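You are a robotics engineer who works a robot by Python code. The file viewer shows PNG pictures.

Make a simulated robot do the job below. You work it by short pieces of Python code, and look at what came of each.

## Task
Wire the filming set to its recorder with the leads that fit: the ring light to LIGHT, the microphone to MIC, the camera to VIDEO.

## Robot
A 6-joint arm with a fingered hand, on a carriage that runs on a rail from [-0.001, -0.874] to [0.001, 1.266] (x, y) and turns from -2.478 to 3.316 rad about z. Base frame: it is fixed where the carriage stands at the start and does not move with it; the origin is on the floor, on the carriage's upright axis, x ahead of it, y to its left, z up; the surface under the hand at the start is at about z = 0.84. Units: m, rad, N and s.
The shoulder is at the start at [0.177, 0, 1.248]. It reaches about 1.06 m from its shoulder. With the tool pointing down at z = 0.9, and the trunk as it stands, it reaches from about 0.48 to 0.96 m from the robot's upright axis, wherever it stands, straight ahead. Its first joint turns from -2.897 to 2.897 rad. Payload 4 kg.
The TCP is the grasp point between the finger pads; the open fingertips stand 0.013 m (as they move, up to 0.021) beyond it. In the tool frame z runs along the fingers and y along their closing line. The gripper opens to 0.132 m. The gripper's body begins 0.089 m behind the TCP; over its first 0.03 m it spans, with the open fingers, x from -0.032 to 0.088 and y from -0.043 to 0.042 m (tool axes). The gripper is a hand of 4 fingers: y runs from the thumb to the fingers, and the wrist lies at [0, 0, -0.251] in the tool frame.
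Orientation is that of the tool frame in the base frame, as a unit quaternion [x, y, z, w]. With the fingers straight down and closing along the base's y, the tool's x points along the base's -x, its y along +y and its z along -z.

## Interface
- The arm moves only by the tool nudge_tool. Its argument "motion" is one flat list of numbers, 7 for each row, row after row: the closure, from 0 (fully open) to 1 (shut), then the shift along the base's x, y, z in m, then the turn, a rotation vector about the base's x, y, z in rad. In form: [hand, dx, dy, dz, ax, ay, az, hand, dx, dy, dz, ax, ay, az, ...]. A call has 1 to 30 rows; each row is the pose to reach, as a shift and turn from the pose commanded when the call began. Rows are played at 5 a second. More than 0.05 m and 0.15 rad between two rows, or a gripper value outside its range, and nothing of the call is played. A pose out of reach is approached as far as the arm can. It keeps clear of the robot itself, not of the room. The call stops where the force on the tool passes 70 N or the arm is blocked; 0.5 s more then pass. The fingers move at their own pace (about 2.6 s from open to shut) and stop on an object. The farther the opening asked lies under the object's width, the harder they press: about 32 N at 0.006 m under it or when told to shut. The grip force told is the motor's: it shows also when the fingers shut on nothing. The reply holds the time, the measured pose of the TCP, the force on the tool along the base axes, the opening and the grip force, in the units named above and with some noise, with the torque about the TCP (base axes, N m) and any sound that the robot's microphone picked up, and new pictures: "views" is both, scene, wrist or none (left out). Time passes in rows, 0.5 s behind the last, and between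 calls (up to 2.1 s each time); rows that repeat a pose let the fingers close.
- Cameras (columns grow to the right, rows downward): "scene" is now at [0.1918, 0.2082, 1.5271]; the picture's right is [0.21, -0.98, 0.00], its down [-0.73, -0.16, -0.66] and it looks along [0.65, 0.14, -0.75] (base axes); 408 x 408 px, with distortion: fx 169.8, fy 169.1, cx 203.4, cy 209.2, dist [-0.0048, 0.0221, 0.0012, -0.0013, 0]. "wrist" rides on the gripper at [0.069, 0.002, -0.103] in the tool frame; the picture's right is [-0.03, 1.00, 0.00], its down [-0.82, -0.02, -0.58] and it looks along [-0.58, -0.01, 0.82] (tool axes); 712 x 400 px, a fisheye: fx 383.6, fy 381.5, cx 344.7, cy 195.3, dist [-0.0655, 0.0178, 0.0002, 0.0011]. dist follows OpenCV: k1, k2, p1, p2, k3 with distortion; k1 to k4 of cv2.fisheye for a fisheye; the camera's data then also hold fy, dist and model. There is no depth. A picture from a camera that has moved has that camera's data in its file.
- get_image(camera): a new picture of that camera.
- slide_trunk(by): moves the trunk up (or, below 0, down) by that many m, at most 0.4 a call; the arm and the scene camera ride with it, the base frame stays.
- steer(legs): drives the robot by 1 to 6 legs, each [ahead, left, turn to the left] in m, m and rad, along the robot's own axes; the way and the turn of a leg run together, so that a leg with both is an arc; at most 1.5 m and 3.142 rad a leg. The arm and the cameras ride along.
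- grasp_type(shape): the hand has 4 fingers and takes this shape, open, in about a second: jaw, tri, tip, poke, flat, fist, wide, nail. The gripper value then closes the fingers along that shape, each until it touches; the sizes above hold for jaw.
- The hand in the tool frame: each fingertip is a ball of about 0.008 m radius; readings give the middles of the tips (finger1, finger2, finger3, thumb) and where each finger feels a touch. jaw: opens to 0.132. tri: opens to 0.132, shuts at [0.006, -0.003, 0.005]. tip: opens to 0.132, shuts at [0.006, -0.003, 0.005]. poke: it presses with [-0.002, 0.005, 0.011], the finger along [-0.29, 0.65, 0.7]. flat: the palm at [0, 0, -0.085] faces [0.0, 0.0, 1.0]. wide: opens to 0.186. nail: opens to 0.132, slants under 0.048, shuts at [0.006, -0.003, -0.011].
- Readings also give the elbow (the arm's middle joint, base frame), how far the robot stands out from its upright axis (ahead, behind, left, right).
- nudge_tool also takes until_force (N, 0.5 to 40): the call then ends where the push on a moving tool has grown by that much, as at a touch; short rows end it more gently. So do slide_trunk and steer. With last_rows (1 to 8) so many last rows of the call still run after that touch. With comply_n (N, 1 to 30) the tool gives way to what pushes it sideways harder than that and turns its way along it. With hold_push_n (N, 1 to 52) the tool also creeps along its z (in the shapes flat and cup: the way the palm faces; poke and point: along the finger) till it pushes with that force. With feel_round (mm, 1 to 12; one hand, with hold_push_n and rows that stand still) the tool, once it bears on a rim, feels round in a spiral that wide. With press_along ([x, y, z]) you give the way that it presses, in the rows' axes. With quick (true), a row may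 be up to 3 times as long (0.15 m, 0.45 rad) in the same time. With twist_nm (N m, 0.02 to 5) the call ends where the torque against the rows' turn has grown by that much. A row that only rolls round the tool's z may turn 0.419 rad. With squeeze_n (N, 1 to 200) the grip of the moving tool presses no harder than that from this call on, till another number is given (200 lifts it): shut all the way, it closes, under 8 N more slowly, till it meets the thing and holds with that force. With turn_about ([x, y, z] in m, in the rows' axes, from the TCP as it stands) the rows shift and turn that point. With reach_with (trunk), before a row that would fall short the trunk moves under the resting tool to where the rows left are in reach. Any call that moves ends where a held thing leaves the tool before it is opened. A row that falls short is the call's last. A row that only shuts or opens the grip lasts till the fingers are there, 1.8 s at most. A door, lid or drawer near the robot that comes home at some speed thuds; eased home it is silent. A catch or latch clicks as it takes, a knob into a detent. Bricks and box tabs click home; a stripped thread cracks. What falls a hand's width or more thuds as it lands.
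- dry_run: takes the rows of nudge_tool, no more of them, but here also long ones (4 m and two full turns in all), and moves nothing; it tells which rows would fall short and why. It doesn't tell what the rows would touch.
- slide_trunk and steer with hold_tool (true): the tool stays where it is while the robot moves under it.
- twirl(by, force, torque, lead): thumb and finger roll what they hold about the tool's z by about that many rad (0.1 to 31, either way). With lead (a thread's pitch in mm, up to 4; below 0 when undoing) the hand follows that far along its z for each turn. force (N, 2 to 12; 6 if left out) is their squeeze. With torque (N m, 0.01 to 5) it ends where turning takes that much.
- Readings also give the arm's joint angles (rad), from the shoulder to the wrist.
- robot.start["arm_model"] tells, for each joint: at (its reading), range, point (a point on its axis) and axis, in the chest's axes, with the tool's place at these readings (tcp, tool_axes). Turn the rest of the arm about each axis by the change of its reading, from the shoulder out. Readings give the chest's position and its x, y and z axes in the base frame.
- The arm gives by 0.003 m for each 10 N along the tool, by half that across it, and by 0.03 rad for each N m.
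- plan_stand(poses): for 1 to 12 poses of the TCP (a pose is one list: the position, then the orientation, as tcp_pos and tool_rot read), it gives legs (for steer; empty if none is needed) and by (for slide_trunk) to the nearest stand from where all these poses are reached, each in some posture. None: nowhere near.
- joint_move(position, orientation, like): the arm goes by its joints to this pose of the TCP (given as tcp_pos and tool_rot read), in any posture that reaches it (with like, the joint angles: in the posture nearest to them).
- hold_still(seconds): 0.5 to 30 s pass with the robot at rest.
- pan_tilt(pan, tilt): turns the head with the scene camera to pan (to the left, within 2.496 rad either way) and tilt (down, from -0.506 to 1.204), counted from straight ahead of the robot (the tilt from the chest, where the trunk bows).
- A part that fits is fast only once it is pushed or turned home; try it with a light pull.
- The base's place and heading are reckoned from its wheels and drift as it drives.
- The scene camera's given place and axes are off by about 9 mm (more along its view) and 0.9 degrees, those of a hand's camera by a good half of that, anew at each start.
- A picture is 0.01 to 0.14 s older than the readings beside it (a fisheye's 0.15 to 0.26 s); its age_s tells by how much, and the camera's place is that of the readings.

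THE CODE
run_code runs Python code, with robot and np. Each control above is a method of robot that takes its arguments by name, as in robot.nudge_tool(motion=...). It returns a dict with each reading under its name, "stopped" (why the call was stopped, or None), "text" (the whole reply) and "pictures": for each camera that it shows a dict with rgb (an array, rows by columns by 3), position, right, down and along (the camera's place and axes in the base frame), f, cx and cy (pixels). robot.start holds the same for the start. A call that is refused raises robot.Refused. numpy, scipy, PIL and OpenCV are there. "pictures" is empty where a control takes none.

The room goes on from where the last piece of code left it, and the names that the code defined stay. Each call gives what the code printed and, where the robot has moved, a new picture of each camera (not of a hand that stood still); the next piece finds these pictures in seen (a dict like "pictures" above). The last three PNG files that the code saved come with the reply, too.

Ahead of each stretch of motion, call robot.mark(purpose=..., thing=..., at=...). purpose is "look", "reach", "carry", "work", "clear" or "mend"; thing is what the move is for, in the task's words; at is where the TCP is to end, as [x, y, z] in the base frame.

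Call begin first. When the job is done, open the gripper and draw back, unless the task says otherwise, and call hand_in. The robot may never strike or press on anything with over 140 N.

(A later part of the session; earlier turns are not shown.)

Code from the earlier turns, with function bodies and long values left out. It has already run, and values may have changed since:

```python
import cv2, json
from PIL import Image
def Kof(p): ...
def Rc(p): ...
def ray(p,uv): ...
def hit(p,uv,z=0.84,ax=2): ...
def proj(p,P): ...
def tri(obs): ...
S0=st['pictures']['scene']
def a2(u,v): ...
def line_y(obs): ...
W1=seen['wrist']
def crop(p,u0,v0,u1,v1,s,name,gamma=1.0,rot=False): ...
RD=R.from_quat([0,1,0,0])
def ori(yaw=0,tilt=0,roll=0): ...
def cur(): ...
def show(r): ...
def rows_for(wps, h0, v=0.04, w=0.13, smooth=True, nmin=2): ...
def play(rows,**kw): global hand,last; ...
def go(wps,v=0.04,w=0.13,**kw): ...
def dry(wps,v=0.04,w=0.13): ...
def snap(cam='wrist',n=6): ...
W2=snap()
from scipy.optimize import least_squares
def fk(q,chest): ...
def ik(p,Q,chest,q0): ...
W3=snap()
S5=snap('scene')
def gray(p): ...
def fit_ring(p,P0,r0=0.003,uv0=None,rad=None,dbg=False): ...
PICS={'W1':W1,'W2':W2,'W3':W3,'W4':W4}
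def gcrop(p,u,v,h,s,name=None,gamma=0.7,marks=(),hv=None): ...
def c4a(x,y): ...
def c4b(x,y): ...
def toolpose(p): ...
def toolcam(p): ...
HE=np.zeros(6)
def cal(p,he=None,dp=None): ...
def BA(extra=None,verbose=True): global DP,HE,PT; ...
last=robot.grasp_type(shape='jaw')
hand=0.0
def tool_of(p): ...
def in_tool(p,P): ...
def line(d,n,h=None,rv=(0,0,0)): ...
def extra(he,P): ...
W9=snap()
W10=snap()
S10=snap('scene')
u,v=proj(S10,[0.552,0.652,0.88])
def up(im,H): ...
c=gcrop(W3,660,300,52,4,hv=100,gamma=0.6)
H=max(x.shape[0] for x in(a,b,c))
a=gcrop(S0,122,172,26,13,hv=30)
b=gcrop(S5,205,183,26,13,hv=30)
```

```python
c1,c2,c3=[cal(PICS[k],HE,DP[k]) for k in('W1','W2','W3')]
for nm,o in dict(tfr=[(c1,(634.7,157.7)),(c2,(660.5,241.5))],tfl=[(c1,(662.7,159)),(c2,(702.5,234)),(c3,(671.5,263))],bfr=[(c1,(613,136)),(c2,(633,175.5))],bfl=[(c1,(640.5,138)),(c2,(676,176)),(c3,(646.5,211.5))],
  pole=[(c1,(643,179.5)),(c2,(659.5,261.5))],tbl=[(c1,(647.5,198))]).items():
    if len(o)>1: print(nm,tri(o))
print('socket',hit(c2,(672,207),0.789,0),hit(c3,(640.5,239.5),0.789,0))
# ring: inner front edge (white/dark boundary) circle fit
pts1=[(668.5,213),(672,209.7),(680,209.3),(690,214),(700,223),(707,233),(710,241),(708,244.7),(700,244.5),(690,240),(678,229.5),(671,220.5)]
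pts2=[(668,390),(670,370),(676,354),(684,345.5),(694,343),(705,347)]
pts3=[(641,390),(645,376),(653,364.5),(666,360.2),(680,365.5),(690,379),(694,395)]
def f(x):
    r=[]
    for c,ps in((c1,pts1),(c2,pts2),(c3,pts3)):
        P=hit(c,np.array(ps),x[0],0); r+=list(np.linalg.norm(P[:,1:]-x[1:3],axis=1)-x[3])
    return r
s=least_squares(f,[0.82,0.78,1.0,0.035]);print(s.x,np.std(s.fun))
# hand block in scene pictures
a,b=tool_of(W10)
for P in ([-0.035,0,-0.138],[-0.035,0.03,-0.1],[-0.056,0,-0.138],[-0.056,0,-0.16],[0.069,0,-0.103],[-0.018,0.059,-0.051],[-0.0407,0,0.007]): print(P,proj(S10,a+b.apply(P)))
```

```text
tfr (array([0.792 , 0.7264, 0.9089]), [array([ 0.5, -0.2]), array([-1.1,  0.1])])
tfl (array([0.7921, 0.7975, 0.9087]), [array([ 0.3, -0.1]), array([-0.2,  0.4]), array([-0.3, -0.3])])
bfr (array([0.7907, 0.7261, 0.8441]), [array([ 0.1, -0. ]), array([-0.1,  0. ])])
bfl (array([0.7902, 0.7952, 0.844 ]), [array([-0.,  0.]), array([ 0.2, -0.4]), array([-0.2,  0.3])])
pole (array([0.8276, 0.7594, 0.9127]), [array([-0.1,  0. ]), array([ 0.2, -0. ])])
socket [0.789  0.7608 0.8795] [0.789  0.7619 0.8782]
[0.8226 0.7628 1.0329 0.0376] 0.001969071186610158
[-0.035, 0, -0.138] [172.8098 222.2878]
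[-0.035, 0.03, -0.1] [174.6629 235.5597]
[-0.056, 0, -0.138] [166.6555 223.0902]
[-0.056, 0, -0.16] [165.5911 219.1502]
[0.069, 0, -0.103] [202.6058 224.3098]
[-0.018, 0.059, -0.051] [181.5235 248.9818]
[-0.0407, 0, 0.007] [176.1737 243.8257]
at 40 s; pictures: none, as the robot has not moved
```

```python
robot.mark(purpose='carry',thing='red lead, plug for the ring light',at=[0.73,0.761,0.886])
wp=[([0.55,0.70,0.945],ori(95),1),([0.565,0.765,0.985],ori(60),1),([0.63,0.785,0.97],ori(25),1),([0.695,0.768,0.91],ori(3),1),([0.73,0.761,0.887],ori(0),1)]
dry(wp,0.03,0.13)
go(wp,0.03,0.13)
W11=snap(n=4)
gcrop(W11,338,260,70,8,'a.png',0.55)
S11=snap('scene',4);gcrop(S11,200,215,60,9,'b.png',hv=50)
```

```text
19 every row is in reach
fingertips at the last pose, as now bent (base frame): [[0.712, 0.767, 0.886], [0.748, 0.771, 0.883], [0.748, 0.755, 0.883], [0.712, 0.758, 0.884]]
{'time_s': 45.1, 'stopped': None, 'tcp_pos': [0.7313, 0.7645, 0.8871], 'tool_rot': [0.003, 1.0, 0.002, 0.001], 'force': [-0.8, 0.4, -0.5], 'ft_torque': [-0.01, 0.01, -0.03], 'opening': 0.0092, 'grasp_force': 31.9, 'joint angles': [-0.733, 1.141, 0.0, 1.157, 0.005, 0.84, -0.836]}
   fingertips: [[0.017, 0.0041, 0.0001], [-0.0184, 0.0077, 0.0025], [-0.0189, -0.008, 0.0035], [0.0183, -0.0051, 0.0019]]
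   touch: [-, [-0.0193, 0.0053, 0.0095], [-0.0183, -0.005, 0.0092], -]
   joints allow a turn about the tool's z of: [3.84, -2.094]
at 49 s; pictures: scene, wrist, a.png, b.png
```

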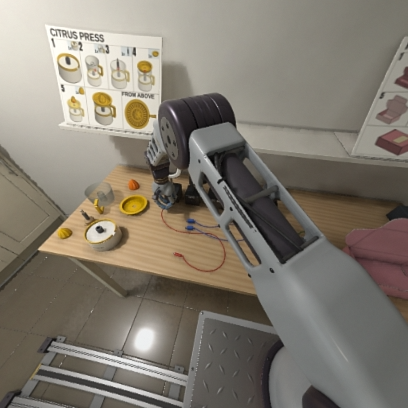

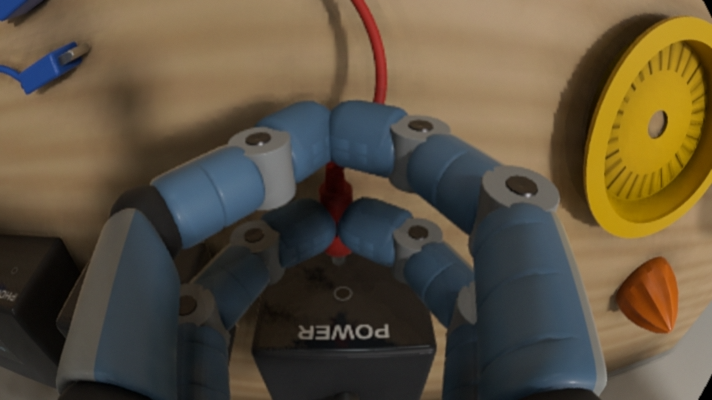

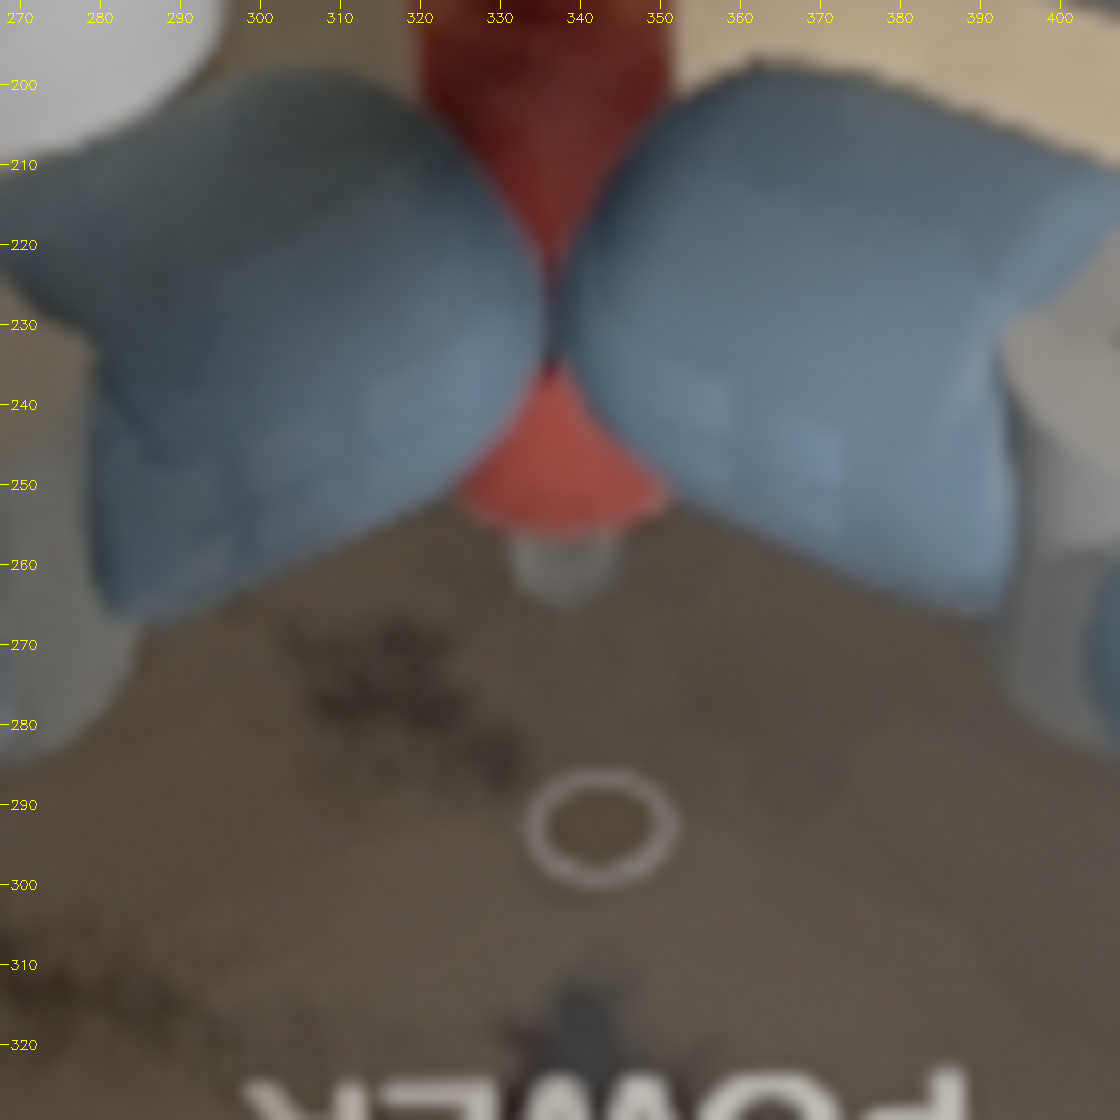

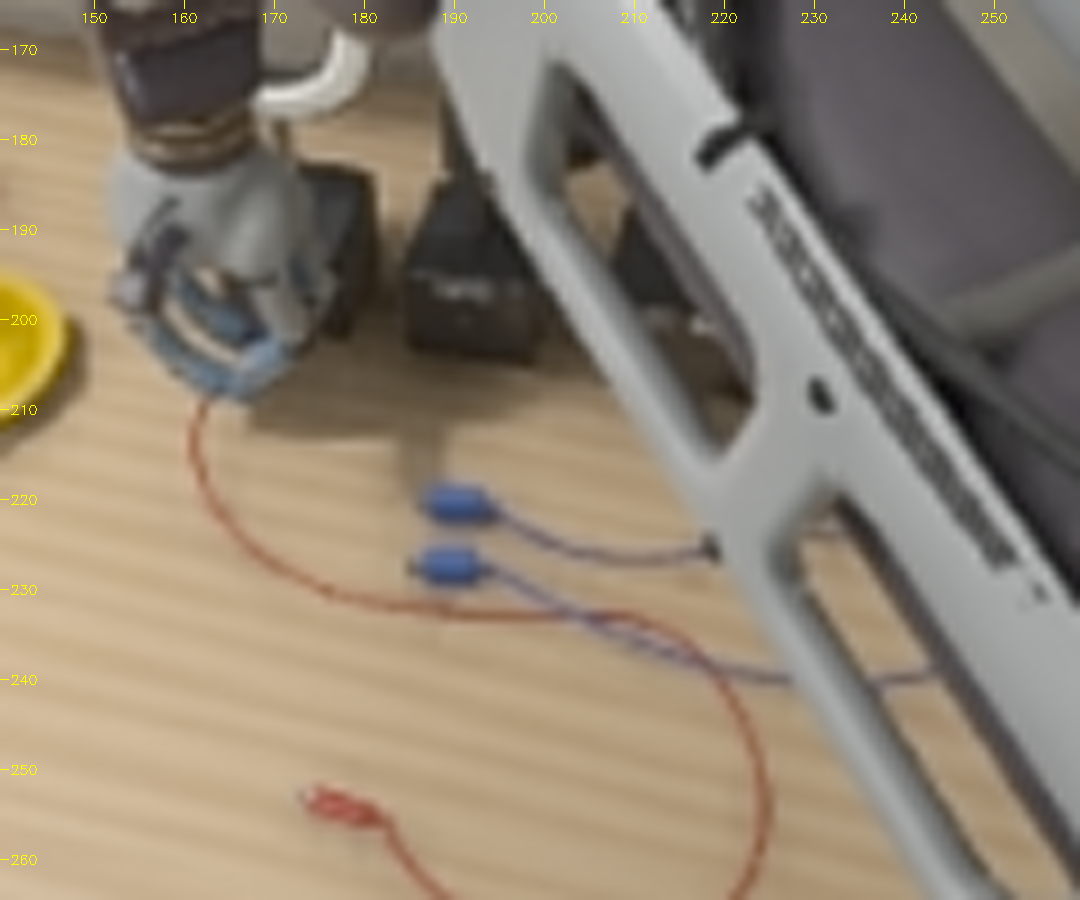

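```python
c=cal(W11); uv,rr=fit_ring(c,hit(c,(342.5,293),0.791,0),0.0036,(342.5,293),dbg=True)
print(uv,rr,[hit(c,uv,x,0) for x in(0.789,0.791,0.793)])
print(tri([(c,uv),(c2,(672,207)),(c3,(640.5,239.5))]))
T=cal(toolcam(W11)); PF=hit(T,(337.6,246.6),0.0073); PR=hit(T,(335.3,187.3),0.0073); print(PF,PR,np.degrees(np.arctan2(PF[1]-PR[1],PR[0]-PF[0])))
print(tool_of(W11)[0],(tool_of(W11)[1]*RD.inv()).as_rotvec())
gcrop(W11,345,320,110,5,'a.png',0.5,hv=80)
```

```text
[342.5233 292.8802   3.5253   1.1298] (array([29.2288,  0.1834,  0.392 , 28.1884,  1.6711, -4.1954]), np.float64(2.2365295171908337))
[342.5233 292.8802] 3.5253235321106673 [array([0.789 , 0.7646, 0.8791]), array([0.791 , 0.7645, 0.8774]), array([0.793 , 0.7645, 0.8757])]
(array([0.7913, 0.7645, 0.8773]), [array([-0.1,  0.3]), array([-0.1, -0.7]), array([0.1, 0.5])])
[-0.031  -0.0001  0.0073] [-0.004  -0.      0.0073] -0.2560978193657322
[0.7304 0.7641 0.8867] [ 0.0059 -0.0018 -0.0088]
at 49 s; pictures: a.png
```

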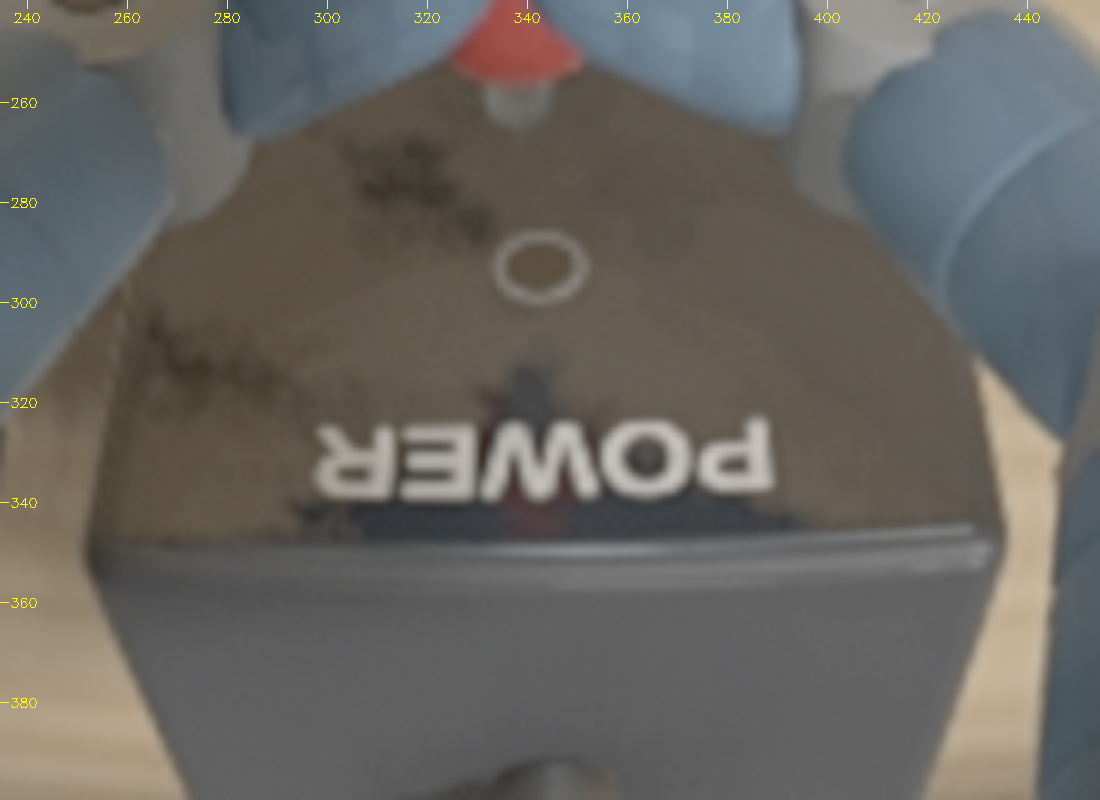

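```python
def feed(p,S,dist,lead=0.008,step=0.003,tip=None,Q=None,yaw=0.0):
    # rows that bring the pin axis onto socket S (base frame) during the first 'lead' m, then straight on
    a,b=tool_of(p); Q=Q or ori(yaw); ax=np.array([np.cos(np.radians(yaw)),np.sin(np.radians(yaw)),0])
    rv=(Q*b.inv()).as_rotvec(); d=np.array(S)-(a+Q.apply(tip)); gap=d@ax; lat=d-gap*ax
    print('gap',round(gap,4),'lat',lat,'rv',rv)
    xs=list(np.linspace(0,lead,3)[1:])+list(np.linspace(lead,dist,max(1,int(np.ceil((dist-lead)/step)))+1)[1:])
    return np.array([[hand,*(lat*min(1,(i+1)/2)+ax*x),*(rv*min(1,(i+1)/2))] for i,x in enumerate(xs)])
TIP=np.array([-0.040,-0.0001,0.0073]); SP=np.array([0.7913,0.7645,0.8774])
robot.mark(purpose='work',thing='red plug into the ring light POWER socket',at=[0.7603,0.7646,0.8847])
play(feed(W11,SP,0.030,tip=TIP),until_force=3)
W12=snap(n=3); print(tool_of(W12)[0])
gcrop(W12,338,260,50,11,'a.png',0.55)
```

```text
gap 0.0209 lat [ 0.      0.0005 -0.002 ] rv [-0.0059  0.0018  0.0088]
{'time_s': 51.5, 'stopped': "stopped in row 8: the force on the tool changed by as much as was asked; the commanded pose now lies on the row's line, as far along as the tool got", 'tcp_pos': [0.7487, 0.763, 0.884], 'tool_rot': [-0.004, 1.0, -0.001, -0.003], 'force': [-0.9, -0.3, 0.4], 'ft_torque': [0.0, 0.02, 0.0], 'opening': 0.0092, 'grasp_force': 32.0, 'joint angles': [-0.719, 1.183, 0.0, 1.07, 0.002, 0.894, -0.862]}
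   fingertips: [[0.017, 0.0041, 0.0001], [-0.0184, 0.0077, 0.0025], [-0.0189, -0.008, 0.0035], [0.0183, -0.0051, 0.0019]]
   touch: [-, [-0.0189, 0.0049, 0.0093], [-0.0178, -0.005, 0.0098], -]
   joints allow a turn about the tool's z of: [3.84, -2.094]
   stopped in row 8: the force on the tool changed by as much as was asked; the commanded pose now lies on the row's line, as far along as the tool got
[0.7459 0.7649 0.8839]
at 53 s; pictures: scene, wrist, a.png
```

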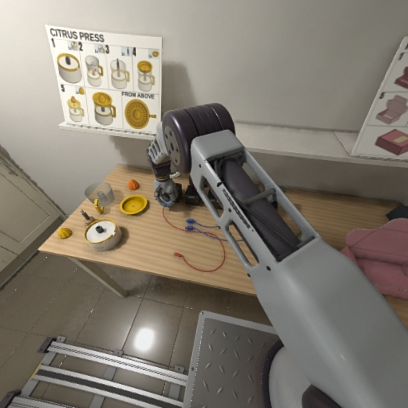

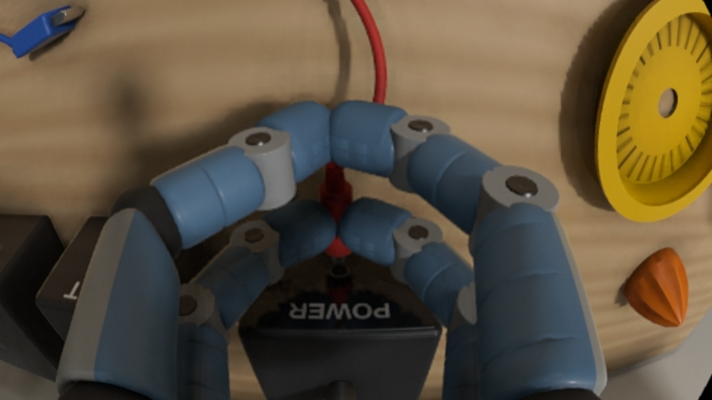

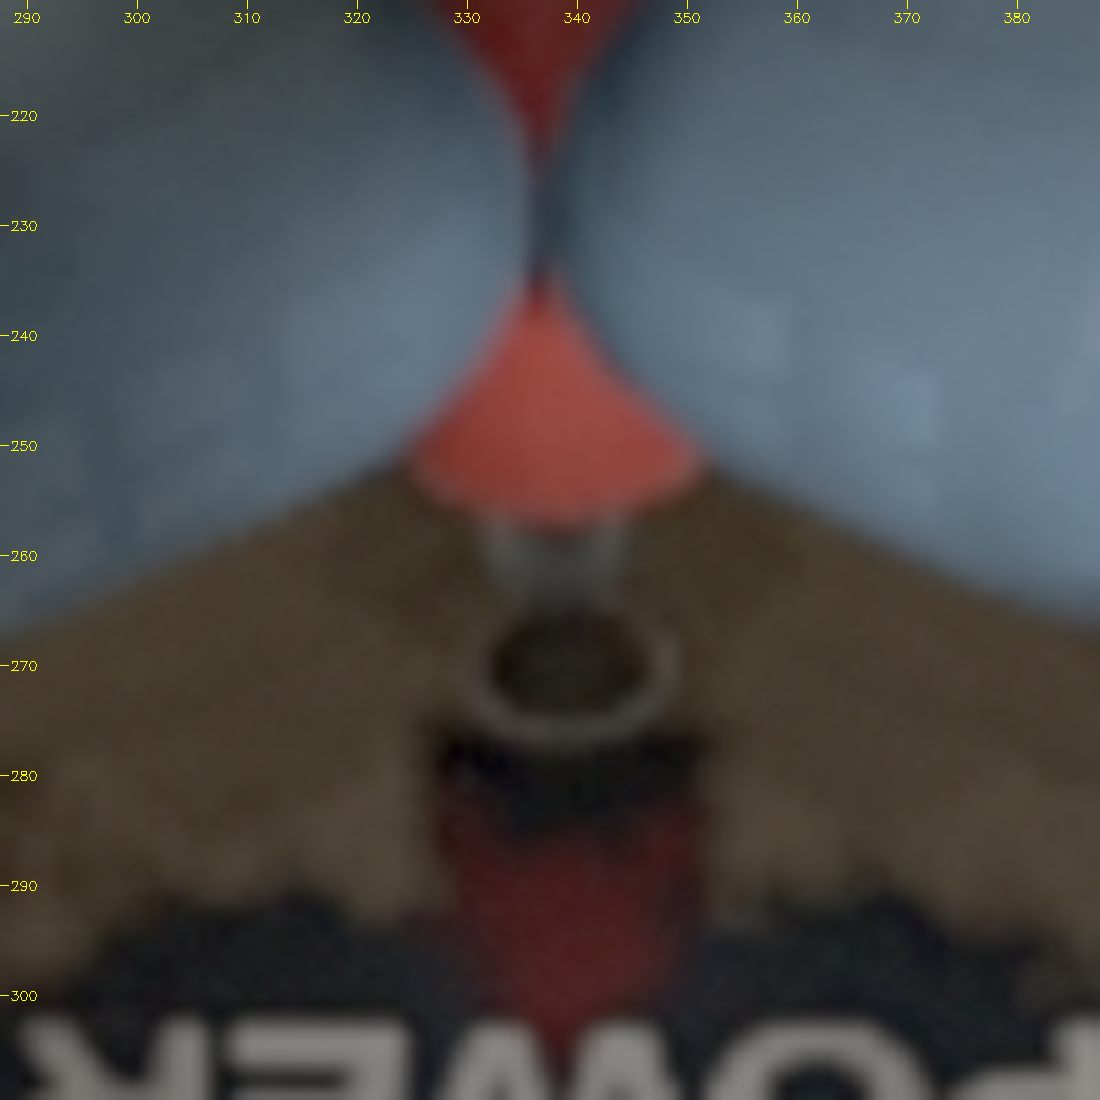

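```python
c=cal(W12); uv12,rr=fit_ring(c,hit(c,(339.3,270),0.791,0),0.0035,(339.3,270),dbg=True)
print([hit(c,uv12,x,0) for x in(0.787,0.789,0.791,0.793)])
print(tri([(c,uv12),(cal(W11),uv)]))
print((tool_of(W12)[1]*RD.inv()).as_rotvec())
a=gcrop(W11,345,330,115,5,gamma=0.5,hv=40);b=gcrop(W12,345,315,115,5,gamma=0.5,hv=40);Image.fromarray(np.vstack([a,b])).save('a.png')
```

```text
[338.885  269.2055   3.6704   1.3034] (array([11.6528, -0.0028, -0.6309,  8.9842,  1.5966, -6.9335]), np.float64(4.117401170705419))
[array([0.787 , 0.7652, 0.8786]), array([0.789 , 0.7651, 0.8767]), array([0.791 , 0.765 , 0.8747]), array([0.793 , 0.7649, 0.8728])]
(array([0.7698, 0.7655, 0.8955]), [array([-0.9,  0. ]), array([ 0.8, -0.1])])
[-0.0001  0.0039  0.0042]
at 53 s; pictures: a.png
```

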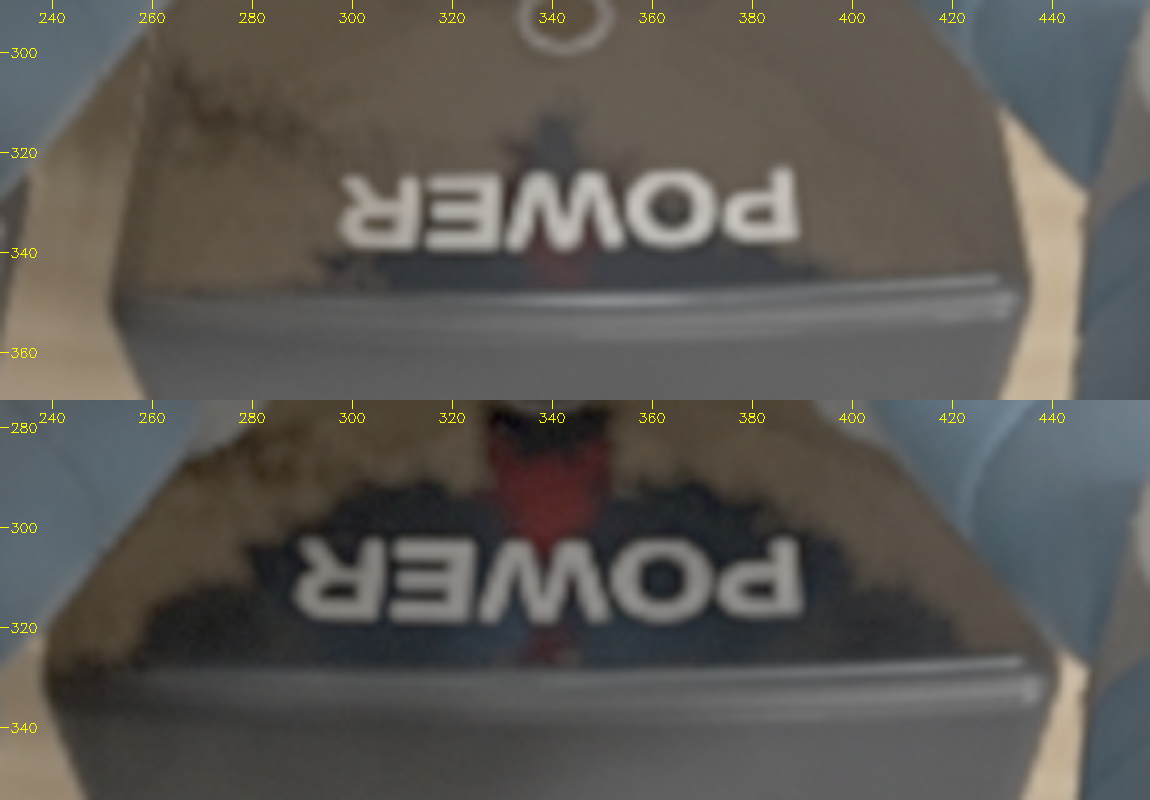

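```python
for i in range(4):
    w=robot.get_image(camera='wrist')['pictures']['wrist']; a,b=tool_of(w); print(a,(b*RD.inv()).as_rotvec(),fit_ring(cal(w),hit(cal(w),(339.3,270),0.791,0),0.0035,(339.3,270))[0])
T=cal(toolcam(W12))
for x in(-0.039,-0.040,-0.041): print(hit(T,(339.1,269.5),x,0))
print('mirror',(hit(T,(338,257.5),0.0018)+hit(T,(339,285),0.0018))/2)
```

```text
[0.7459 0.765  0.8839] [-0.      0.0039  0.0041] [338.7708 269.1142]
[0.7459 0.765  0.8839] [-0.      0.0039  0.0041] [338.8425 269.147 ]
[0.7459 0.765  0.8839] [-0.0001  0.0039  0.0041] [338.8667 269.1853]
[0.7459 0.765  0.8839] [-0.      0.0039  0.0041] [338.8334 269.2049]
[-0.039   0.0002  0.0029]
[-0.04    0.0002  0.0039]
[-0.041   0.0001  0.0049]
mirror [-0.0391 -0.      0.0018]
at 58 s; pictures: none, as the robot has not moved
```

```python
play([[1,-0.001,0,0.002,0,0,0]]*6,hold_push_n=3,press_along=[1,0,0],views='wrist')
Wn=last['pictures']['wrist']; print(tool_of(Wn)[0])
W13=snap(n=4); print(tool_of(W13)[0],(tool_of(W13)[1]*RD.inv()).as_rotvec())
gcrop(W13,338,260,50,11,'a.png',0.5)
```

```text
{'time_s': 61.5, 'stopped': None, 'tcp_pos': [0.7492, 0.7635, 0.8868], 'tool_rot': [-0.004, 1.0, -0.001, -0.003], 'force': [-2.7, 1.1, 0.1], 'ft_torque': [0.03, 0.0, 0.04], 'opening': 0.0092, 'grasp_force': 31.9, 'joint angles': [-0.717, 1.18, 0.0, 1.066, 0.002, 0.899, -0.862]}
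   mean force: [-1.33, 0.44, 0.98]
   fingertips: [[0.017, 0.0041, 0.0001], [-0.0184, 0.0077, 0.0025], [-0.0189, -0.008, 0.0035], [0.0183, -0.0051, 0.0019]]
   touch: [-, [-0.0174, 0.0056, 0.0089], [-0.0171, -0.0053, 0.0083], -]
   joints allow a turn about the tool's z of: [3.84, -2.094]
[0.7483 0.7643 0.887 ]
[0.7483 0.7642 0.887 ] [-0.0011  0.004   0.0053]
at 64 s; pictures: scene, wrist, a.png
```

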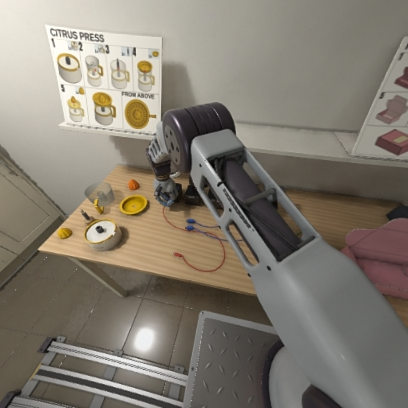

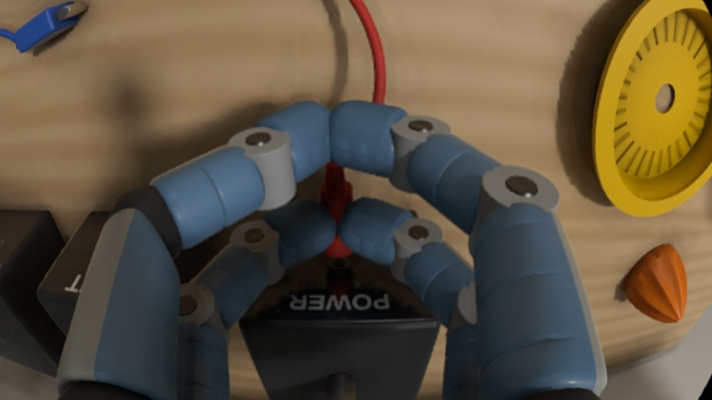

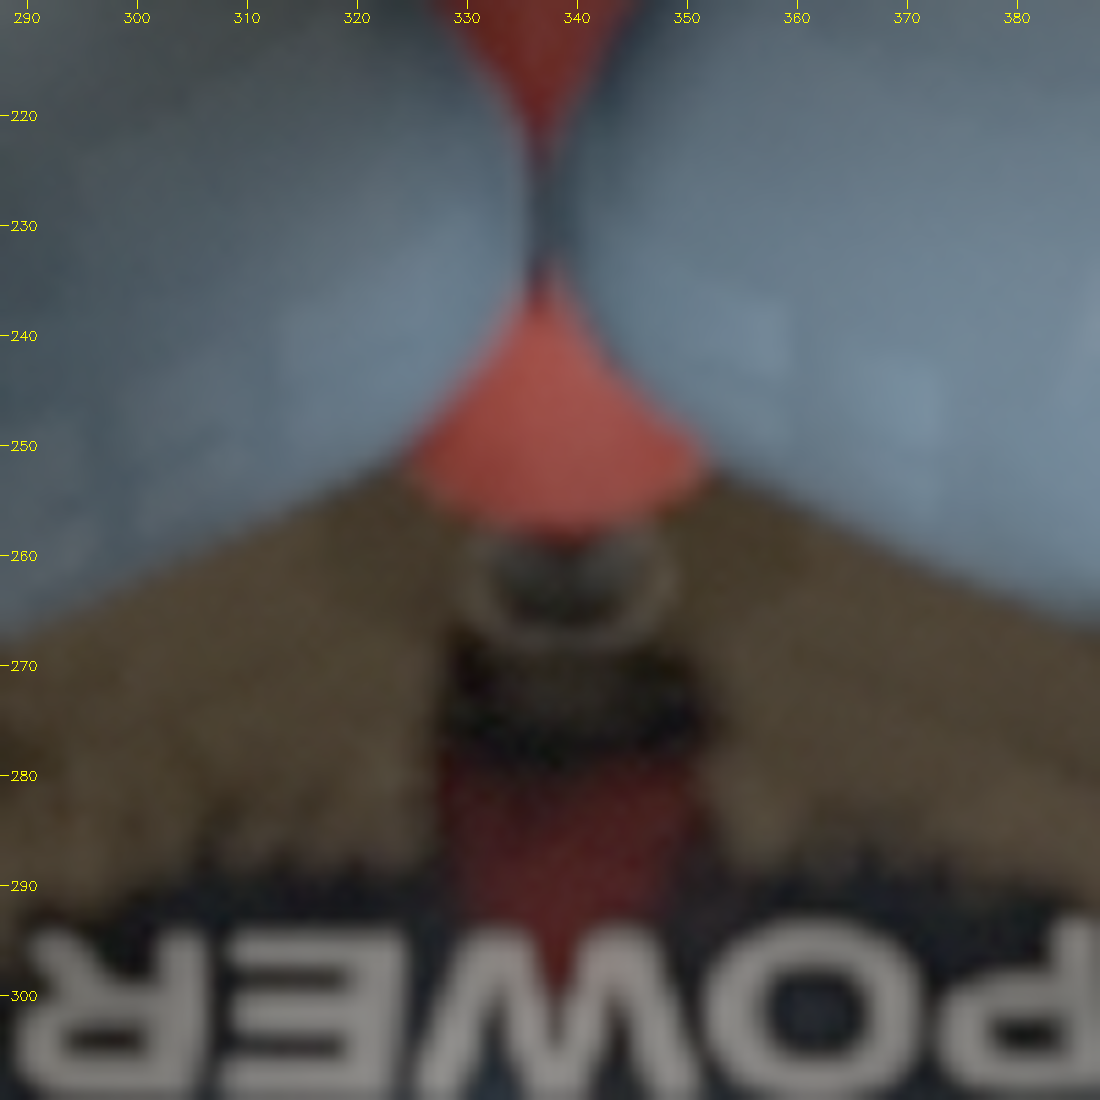

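```python
play([[1,0,0,0,0,0,0]]*8,hold_push_n=12,feel_round=2,press_along=[1,0,0])
W14=snap(n=3); print(tool_of(W14)[0],(tool_of(W14)[1]*RD.inv()).as_rotvec())
gcrop(W14,338,250,70,8,'a.png',0.5)
```

```text
{'time_s': 77.2, 'stopped': 'stopped in row 8: it sank and bears again, or is held from two sides; the commanded pose is now the measured one', 'tcp_pos': [0.7592, 0.7645, 0.8908], 'tool_rot': [-0.002, 1.0, -0.004, -0.026], 'force': [-1.2, 0.7, -0.1], 'ft_torque': [0.0, 0.02, 0.01], 'opening': 0.0086, 'grasp_force': 31.8, 'joint angles': [-0.7, 1.223, 0.0, 0.962, 0.033, 1.002, -0.894]}
   mean force: [-5.94, -0.58, 1.2]
   fingertips: [[0.017, 0.0041, 0.0001], [-0.0184, 0.0077, 0.0025], [-0.0186, -0.0081, 0.0035], [0.0183, -0.0051, 0.0019]]
   touch: [-, [-0.0181, 0.0045, 0.0106], [-0.0186, -0.0047, 0.0108], -]
   joints allow a turn about the tool's z of: [3.84, -2.094]
   the tool went since the first touch: [0.0085, 0.0007, 0.0042]
   heard: snap
   stopped in row 8: it sank and bears again, or is held from two sides; the commanded pose is now the measured one
[0.7569 0.7648 0.8918] [-0.0055  0.0507 -0.001 ]
at 79 s; pictures: scene, wrist, a.png
```

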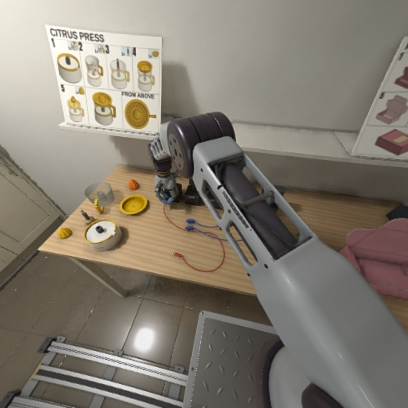

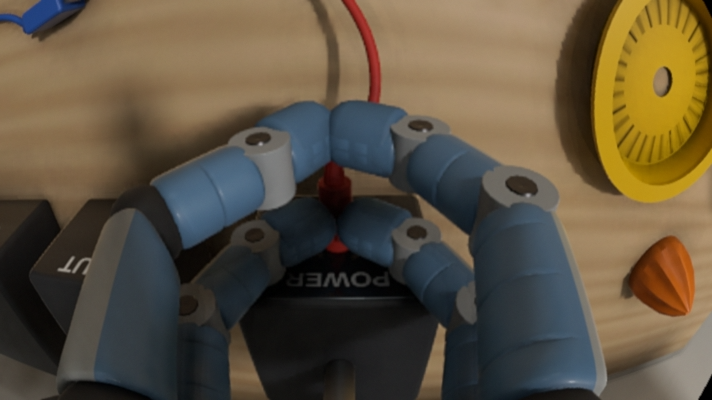

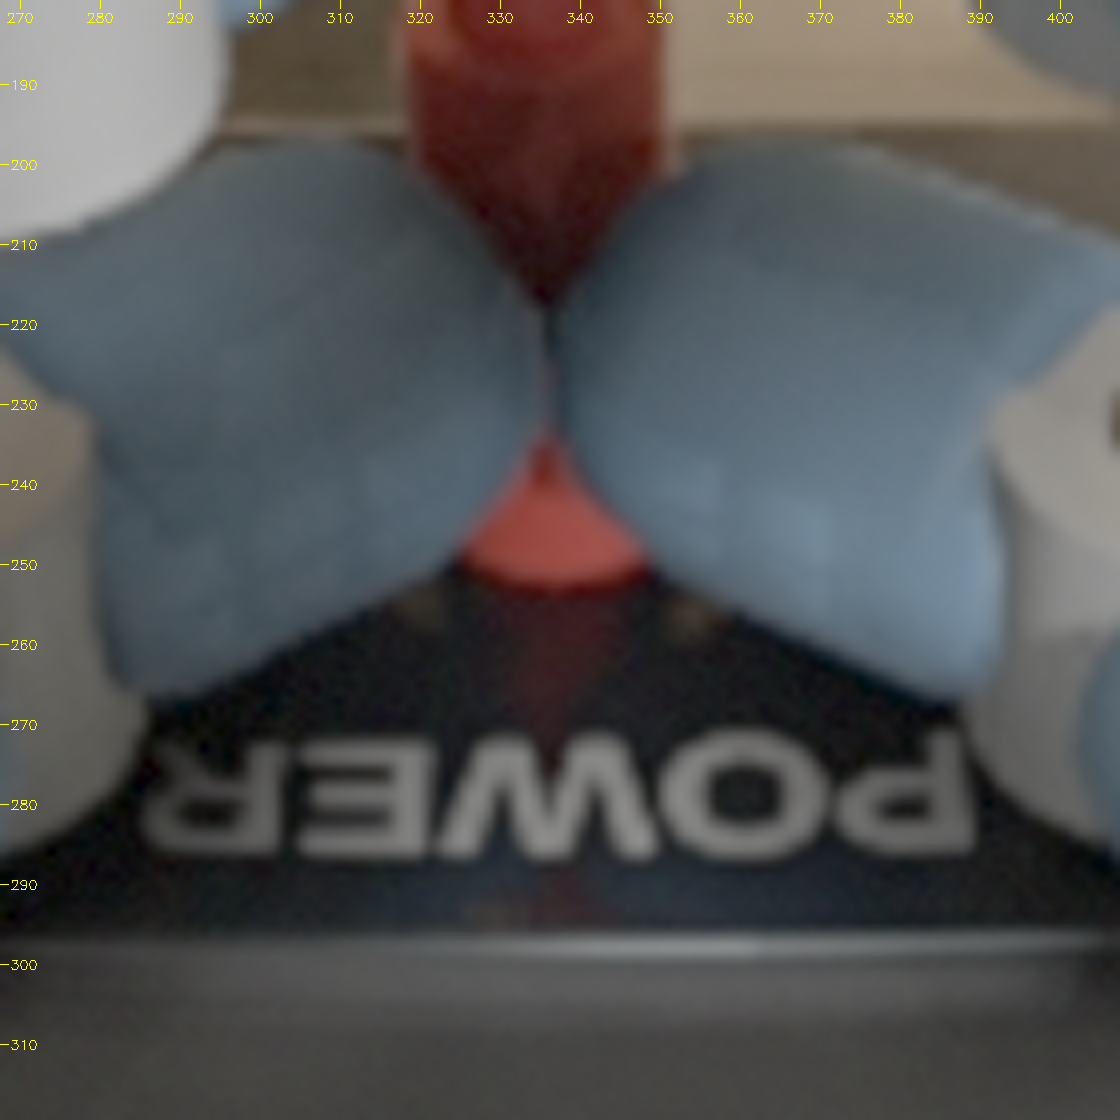

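```python
robot.mark(purpose='work',thing='light pull on the red plug in POWER',at=[0.755,0.7646,0.891])
play(line([-0.006,0,0],8),until_force=2.5)
W15=snap(n=2); print(tool_of(W15)[0],(tool_of(W15)[1]*RD.inv()).as_rotvec())
gcrop(W15,338,250,70,8,'a.png',0.5)
```

```text
{'time_s': 80.4, 'stopped': "stopped in row 3: the force on the tool changed by as much as was asked; the commanded pose now lies on the row's line, as far along as the tool got", 'tcp_pos': [0.7591, 0.7644, 0.8908], 'tool_rot': [-0.003, 1.0, -0.004, -0.026], 'force': [0.8, 0.0, 0.1], 'ft_torque': [0.0, -0.05, -0.03], 'opening': 0.0086, 'grasp_force': 31.7, 'joint angles': [-0.7, 1.222, 0.0, 0.962, 0.033, 1.002, -0.894]}
   fingertips: [[0.017, 0.0041, 0.0001], [-0.0184, 0.0077, 0.0025], [-0.0186, -0.0081, 0.0035], [0.0183, -0.0051, 0.0019]]
   touch: [-, [-0.0189, 0.0051, 0.0103], [-0.0181, -0.0056, 0.0109], -]
   joints allow a turn about the tool's z of: [3.84, -2.094]
   stopped in row 3: the force on the tool changed by as much as was asked; the commanded pose now lies on the row's line, as far along as the tool got
[0.7569 0.7648 0.8919] [-0.0055  0.0505 -0.0005]
at 81 s; pictures: scene, wrist, a.png
```

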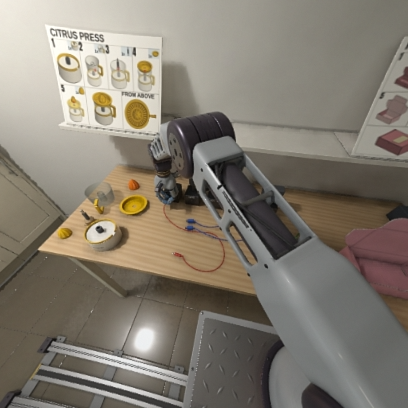

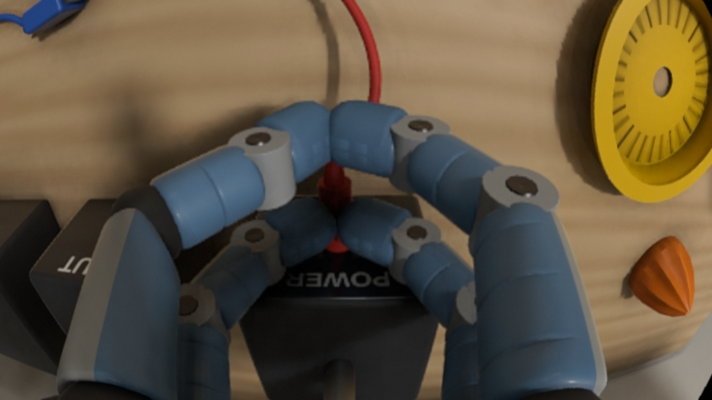

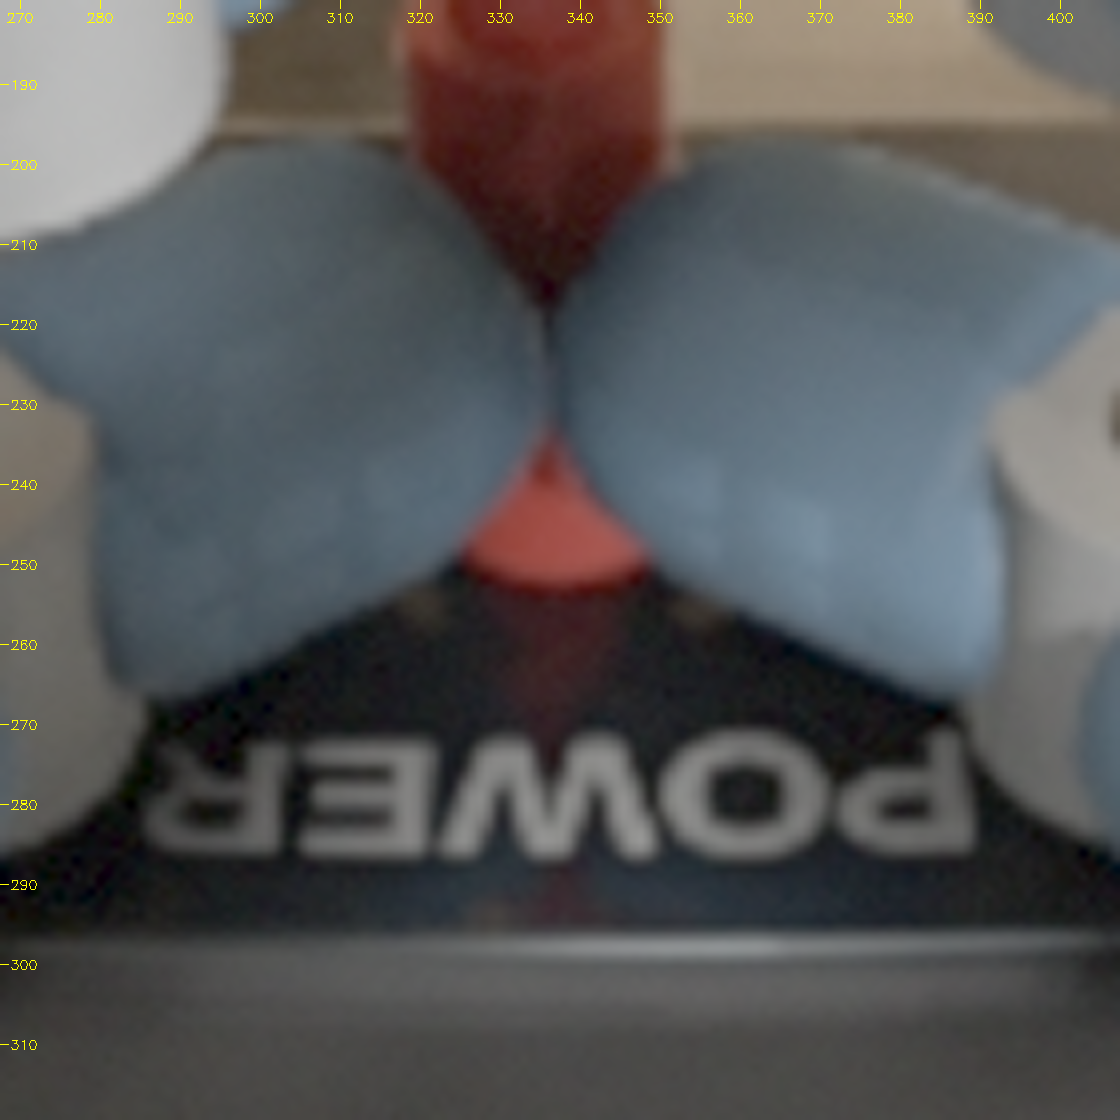

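```python
S15=snap('scene',3)
off=np.array([0.5039,0.664,0.8467])-hit(S10,(173,253.8),0.8467); print(off)
gcrop(S15,195,245,45,12,'a.png',0.9)
A=hit(S15,(173.5,252.7),0.8467)+off;B=hit(S15,(182.5,255.7),0.8467)+off;print(A,B,np.degrees(np.arctan2(*(A-B)[1::-1])))
```

```text
[-0.0082 -0.024   0.    ]
[0.5091 0.6636 0.8467] [0.504  0.623  0.8467] 82.80949988853415
at 84 s; pictures: a.png
```

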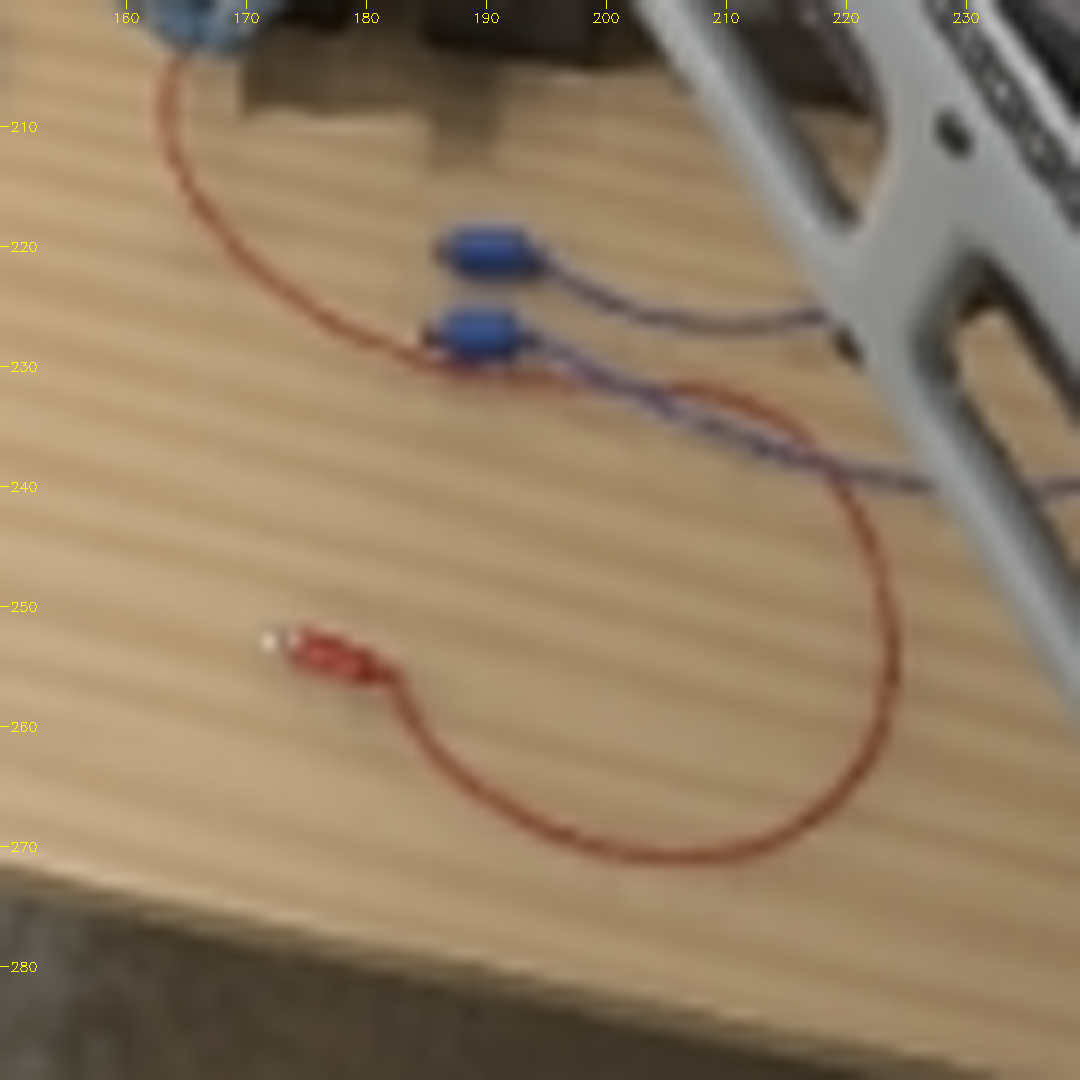

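```python
robot.mark(purpose='clear',thing='red plug in the ring light',at=[0.735,0.762,0.925])
play([[0.79,0,0,0,0,0,0]])
robot.mark(purpose='reach',thing='red lead, plug for LIGHT',at=[0.5035,0.629,0.885])
wp=[([0.748,0.7644,0.906],ori(0,-1),0.79),([0.70,0.75,0.945],ori(10),0.79),([0.56,0.665,0.94],ori(65),0.79),([0.5035,0.629,0.885],ori(83),0.79)]
dry(wp,0.035,0.14); go(wp,0.035,0.14)
W16=snap(n=3); print(tool_of(W16)[0],(tool_of(W16)[1]*RD.inv()).as_rotvec())
gcrop(W16,338,175,80,7,'a.png',0.8)
```

```text
{'time_s': 85.9, 'stopped': None, 'tcp_pos': [0.7579, 0.7651, 0.8905], 'tool_rot': [-0.003, 1.0, -0.004, -0.026], 'force': [-0.2, 0.8, -0.9], 'ft_torque': [0.02, 0.0, 0.0], 'opening': 0.027, 'grasp_force': 0.0, 'joint angles': [-0.7, 1.223, 0.0, 0.962, 0.033, 1.002, -0.895]}
   mean force: [0.19, -0.11, 0.05]
   fingertips: [[0.0182, 0.0225, 0.0051], [-0.0177, 0.0226, 0.0052], [-0.018, -0.0213, 0.0053], [0.0182, -0.0214, 0.0048]]
   joints allow a turn about the tool's z of: [3.84, -2.094]
14 every row is in reach
fingertips at the last pose, as now bent (base frame): [[0.48, 0.614, 0.88], [0.483, 0.65, 0.88], [0.528, 0.644, 0.88], [0.523, 0.608, 0.88]]
{'time_s': 89.2, 'stopped': None, 'tcp_pos': [0.5042, 0.6299, 0.8856], 'tool_rot': [-0.661, 0.75, 0.0, -0.001], 'force': [0.8, -0.2, 0.1], 'ft_torque': [0.01, 0.02, 0.01], 'opening': 0.027, 'grasp_force': 0.1, 'joint angles': [-0.85, 0.778, 0.0, 2.122, -0.002, 0.243, -2.164]}
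   fingertips: [[0.0182, 0.0225, 0.0051], [-0.0177, 0.0226, 0.0052], [-0.018, -0.0213, 0.0053], [0.0182, -0.0214, 0.0048]]
   joints allow a turn about the tool's z of: [5.061, -0.873]
[0.5041 0.6291 0.8861] [0.0029 0.0015 1.4406]
at 89 s; pictures: scene, wrist, a.png
```

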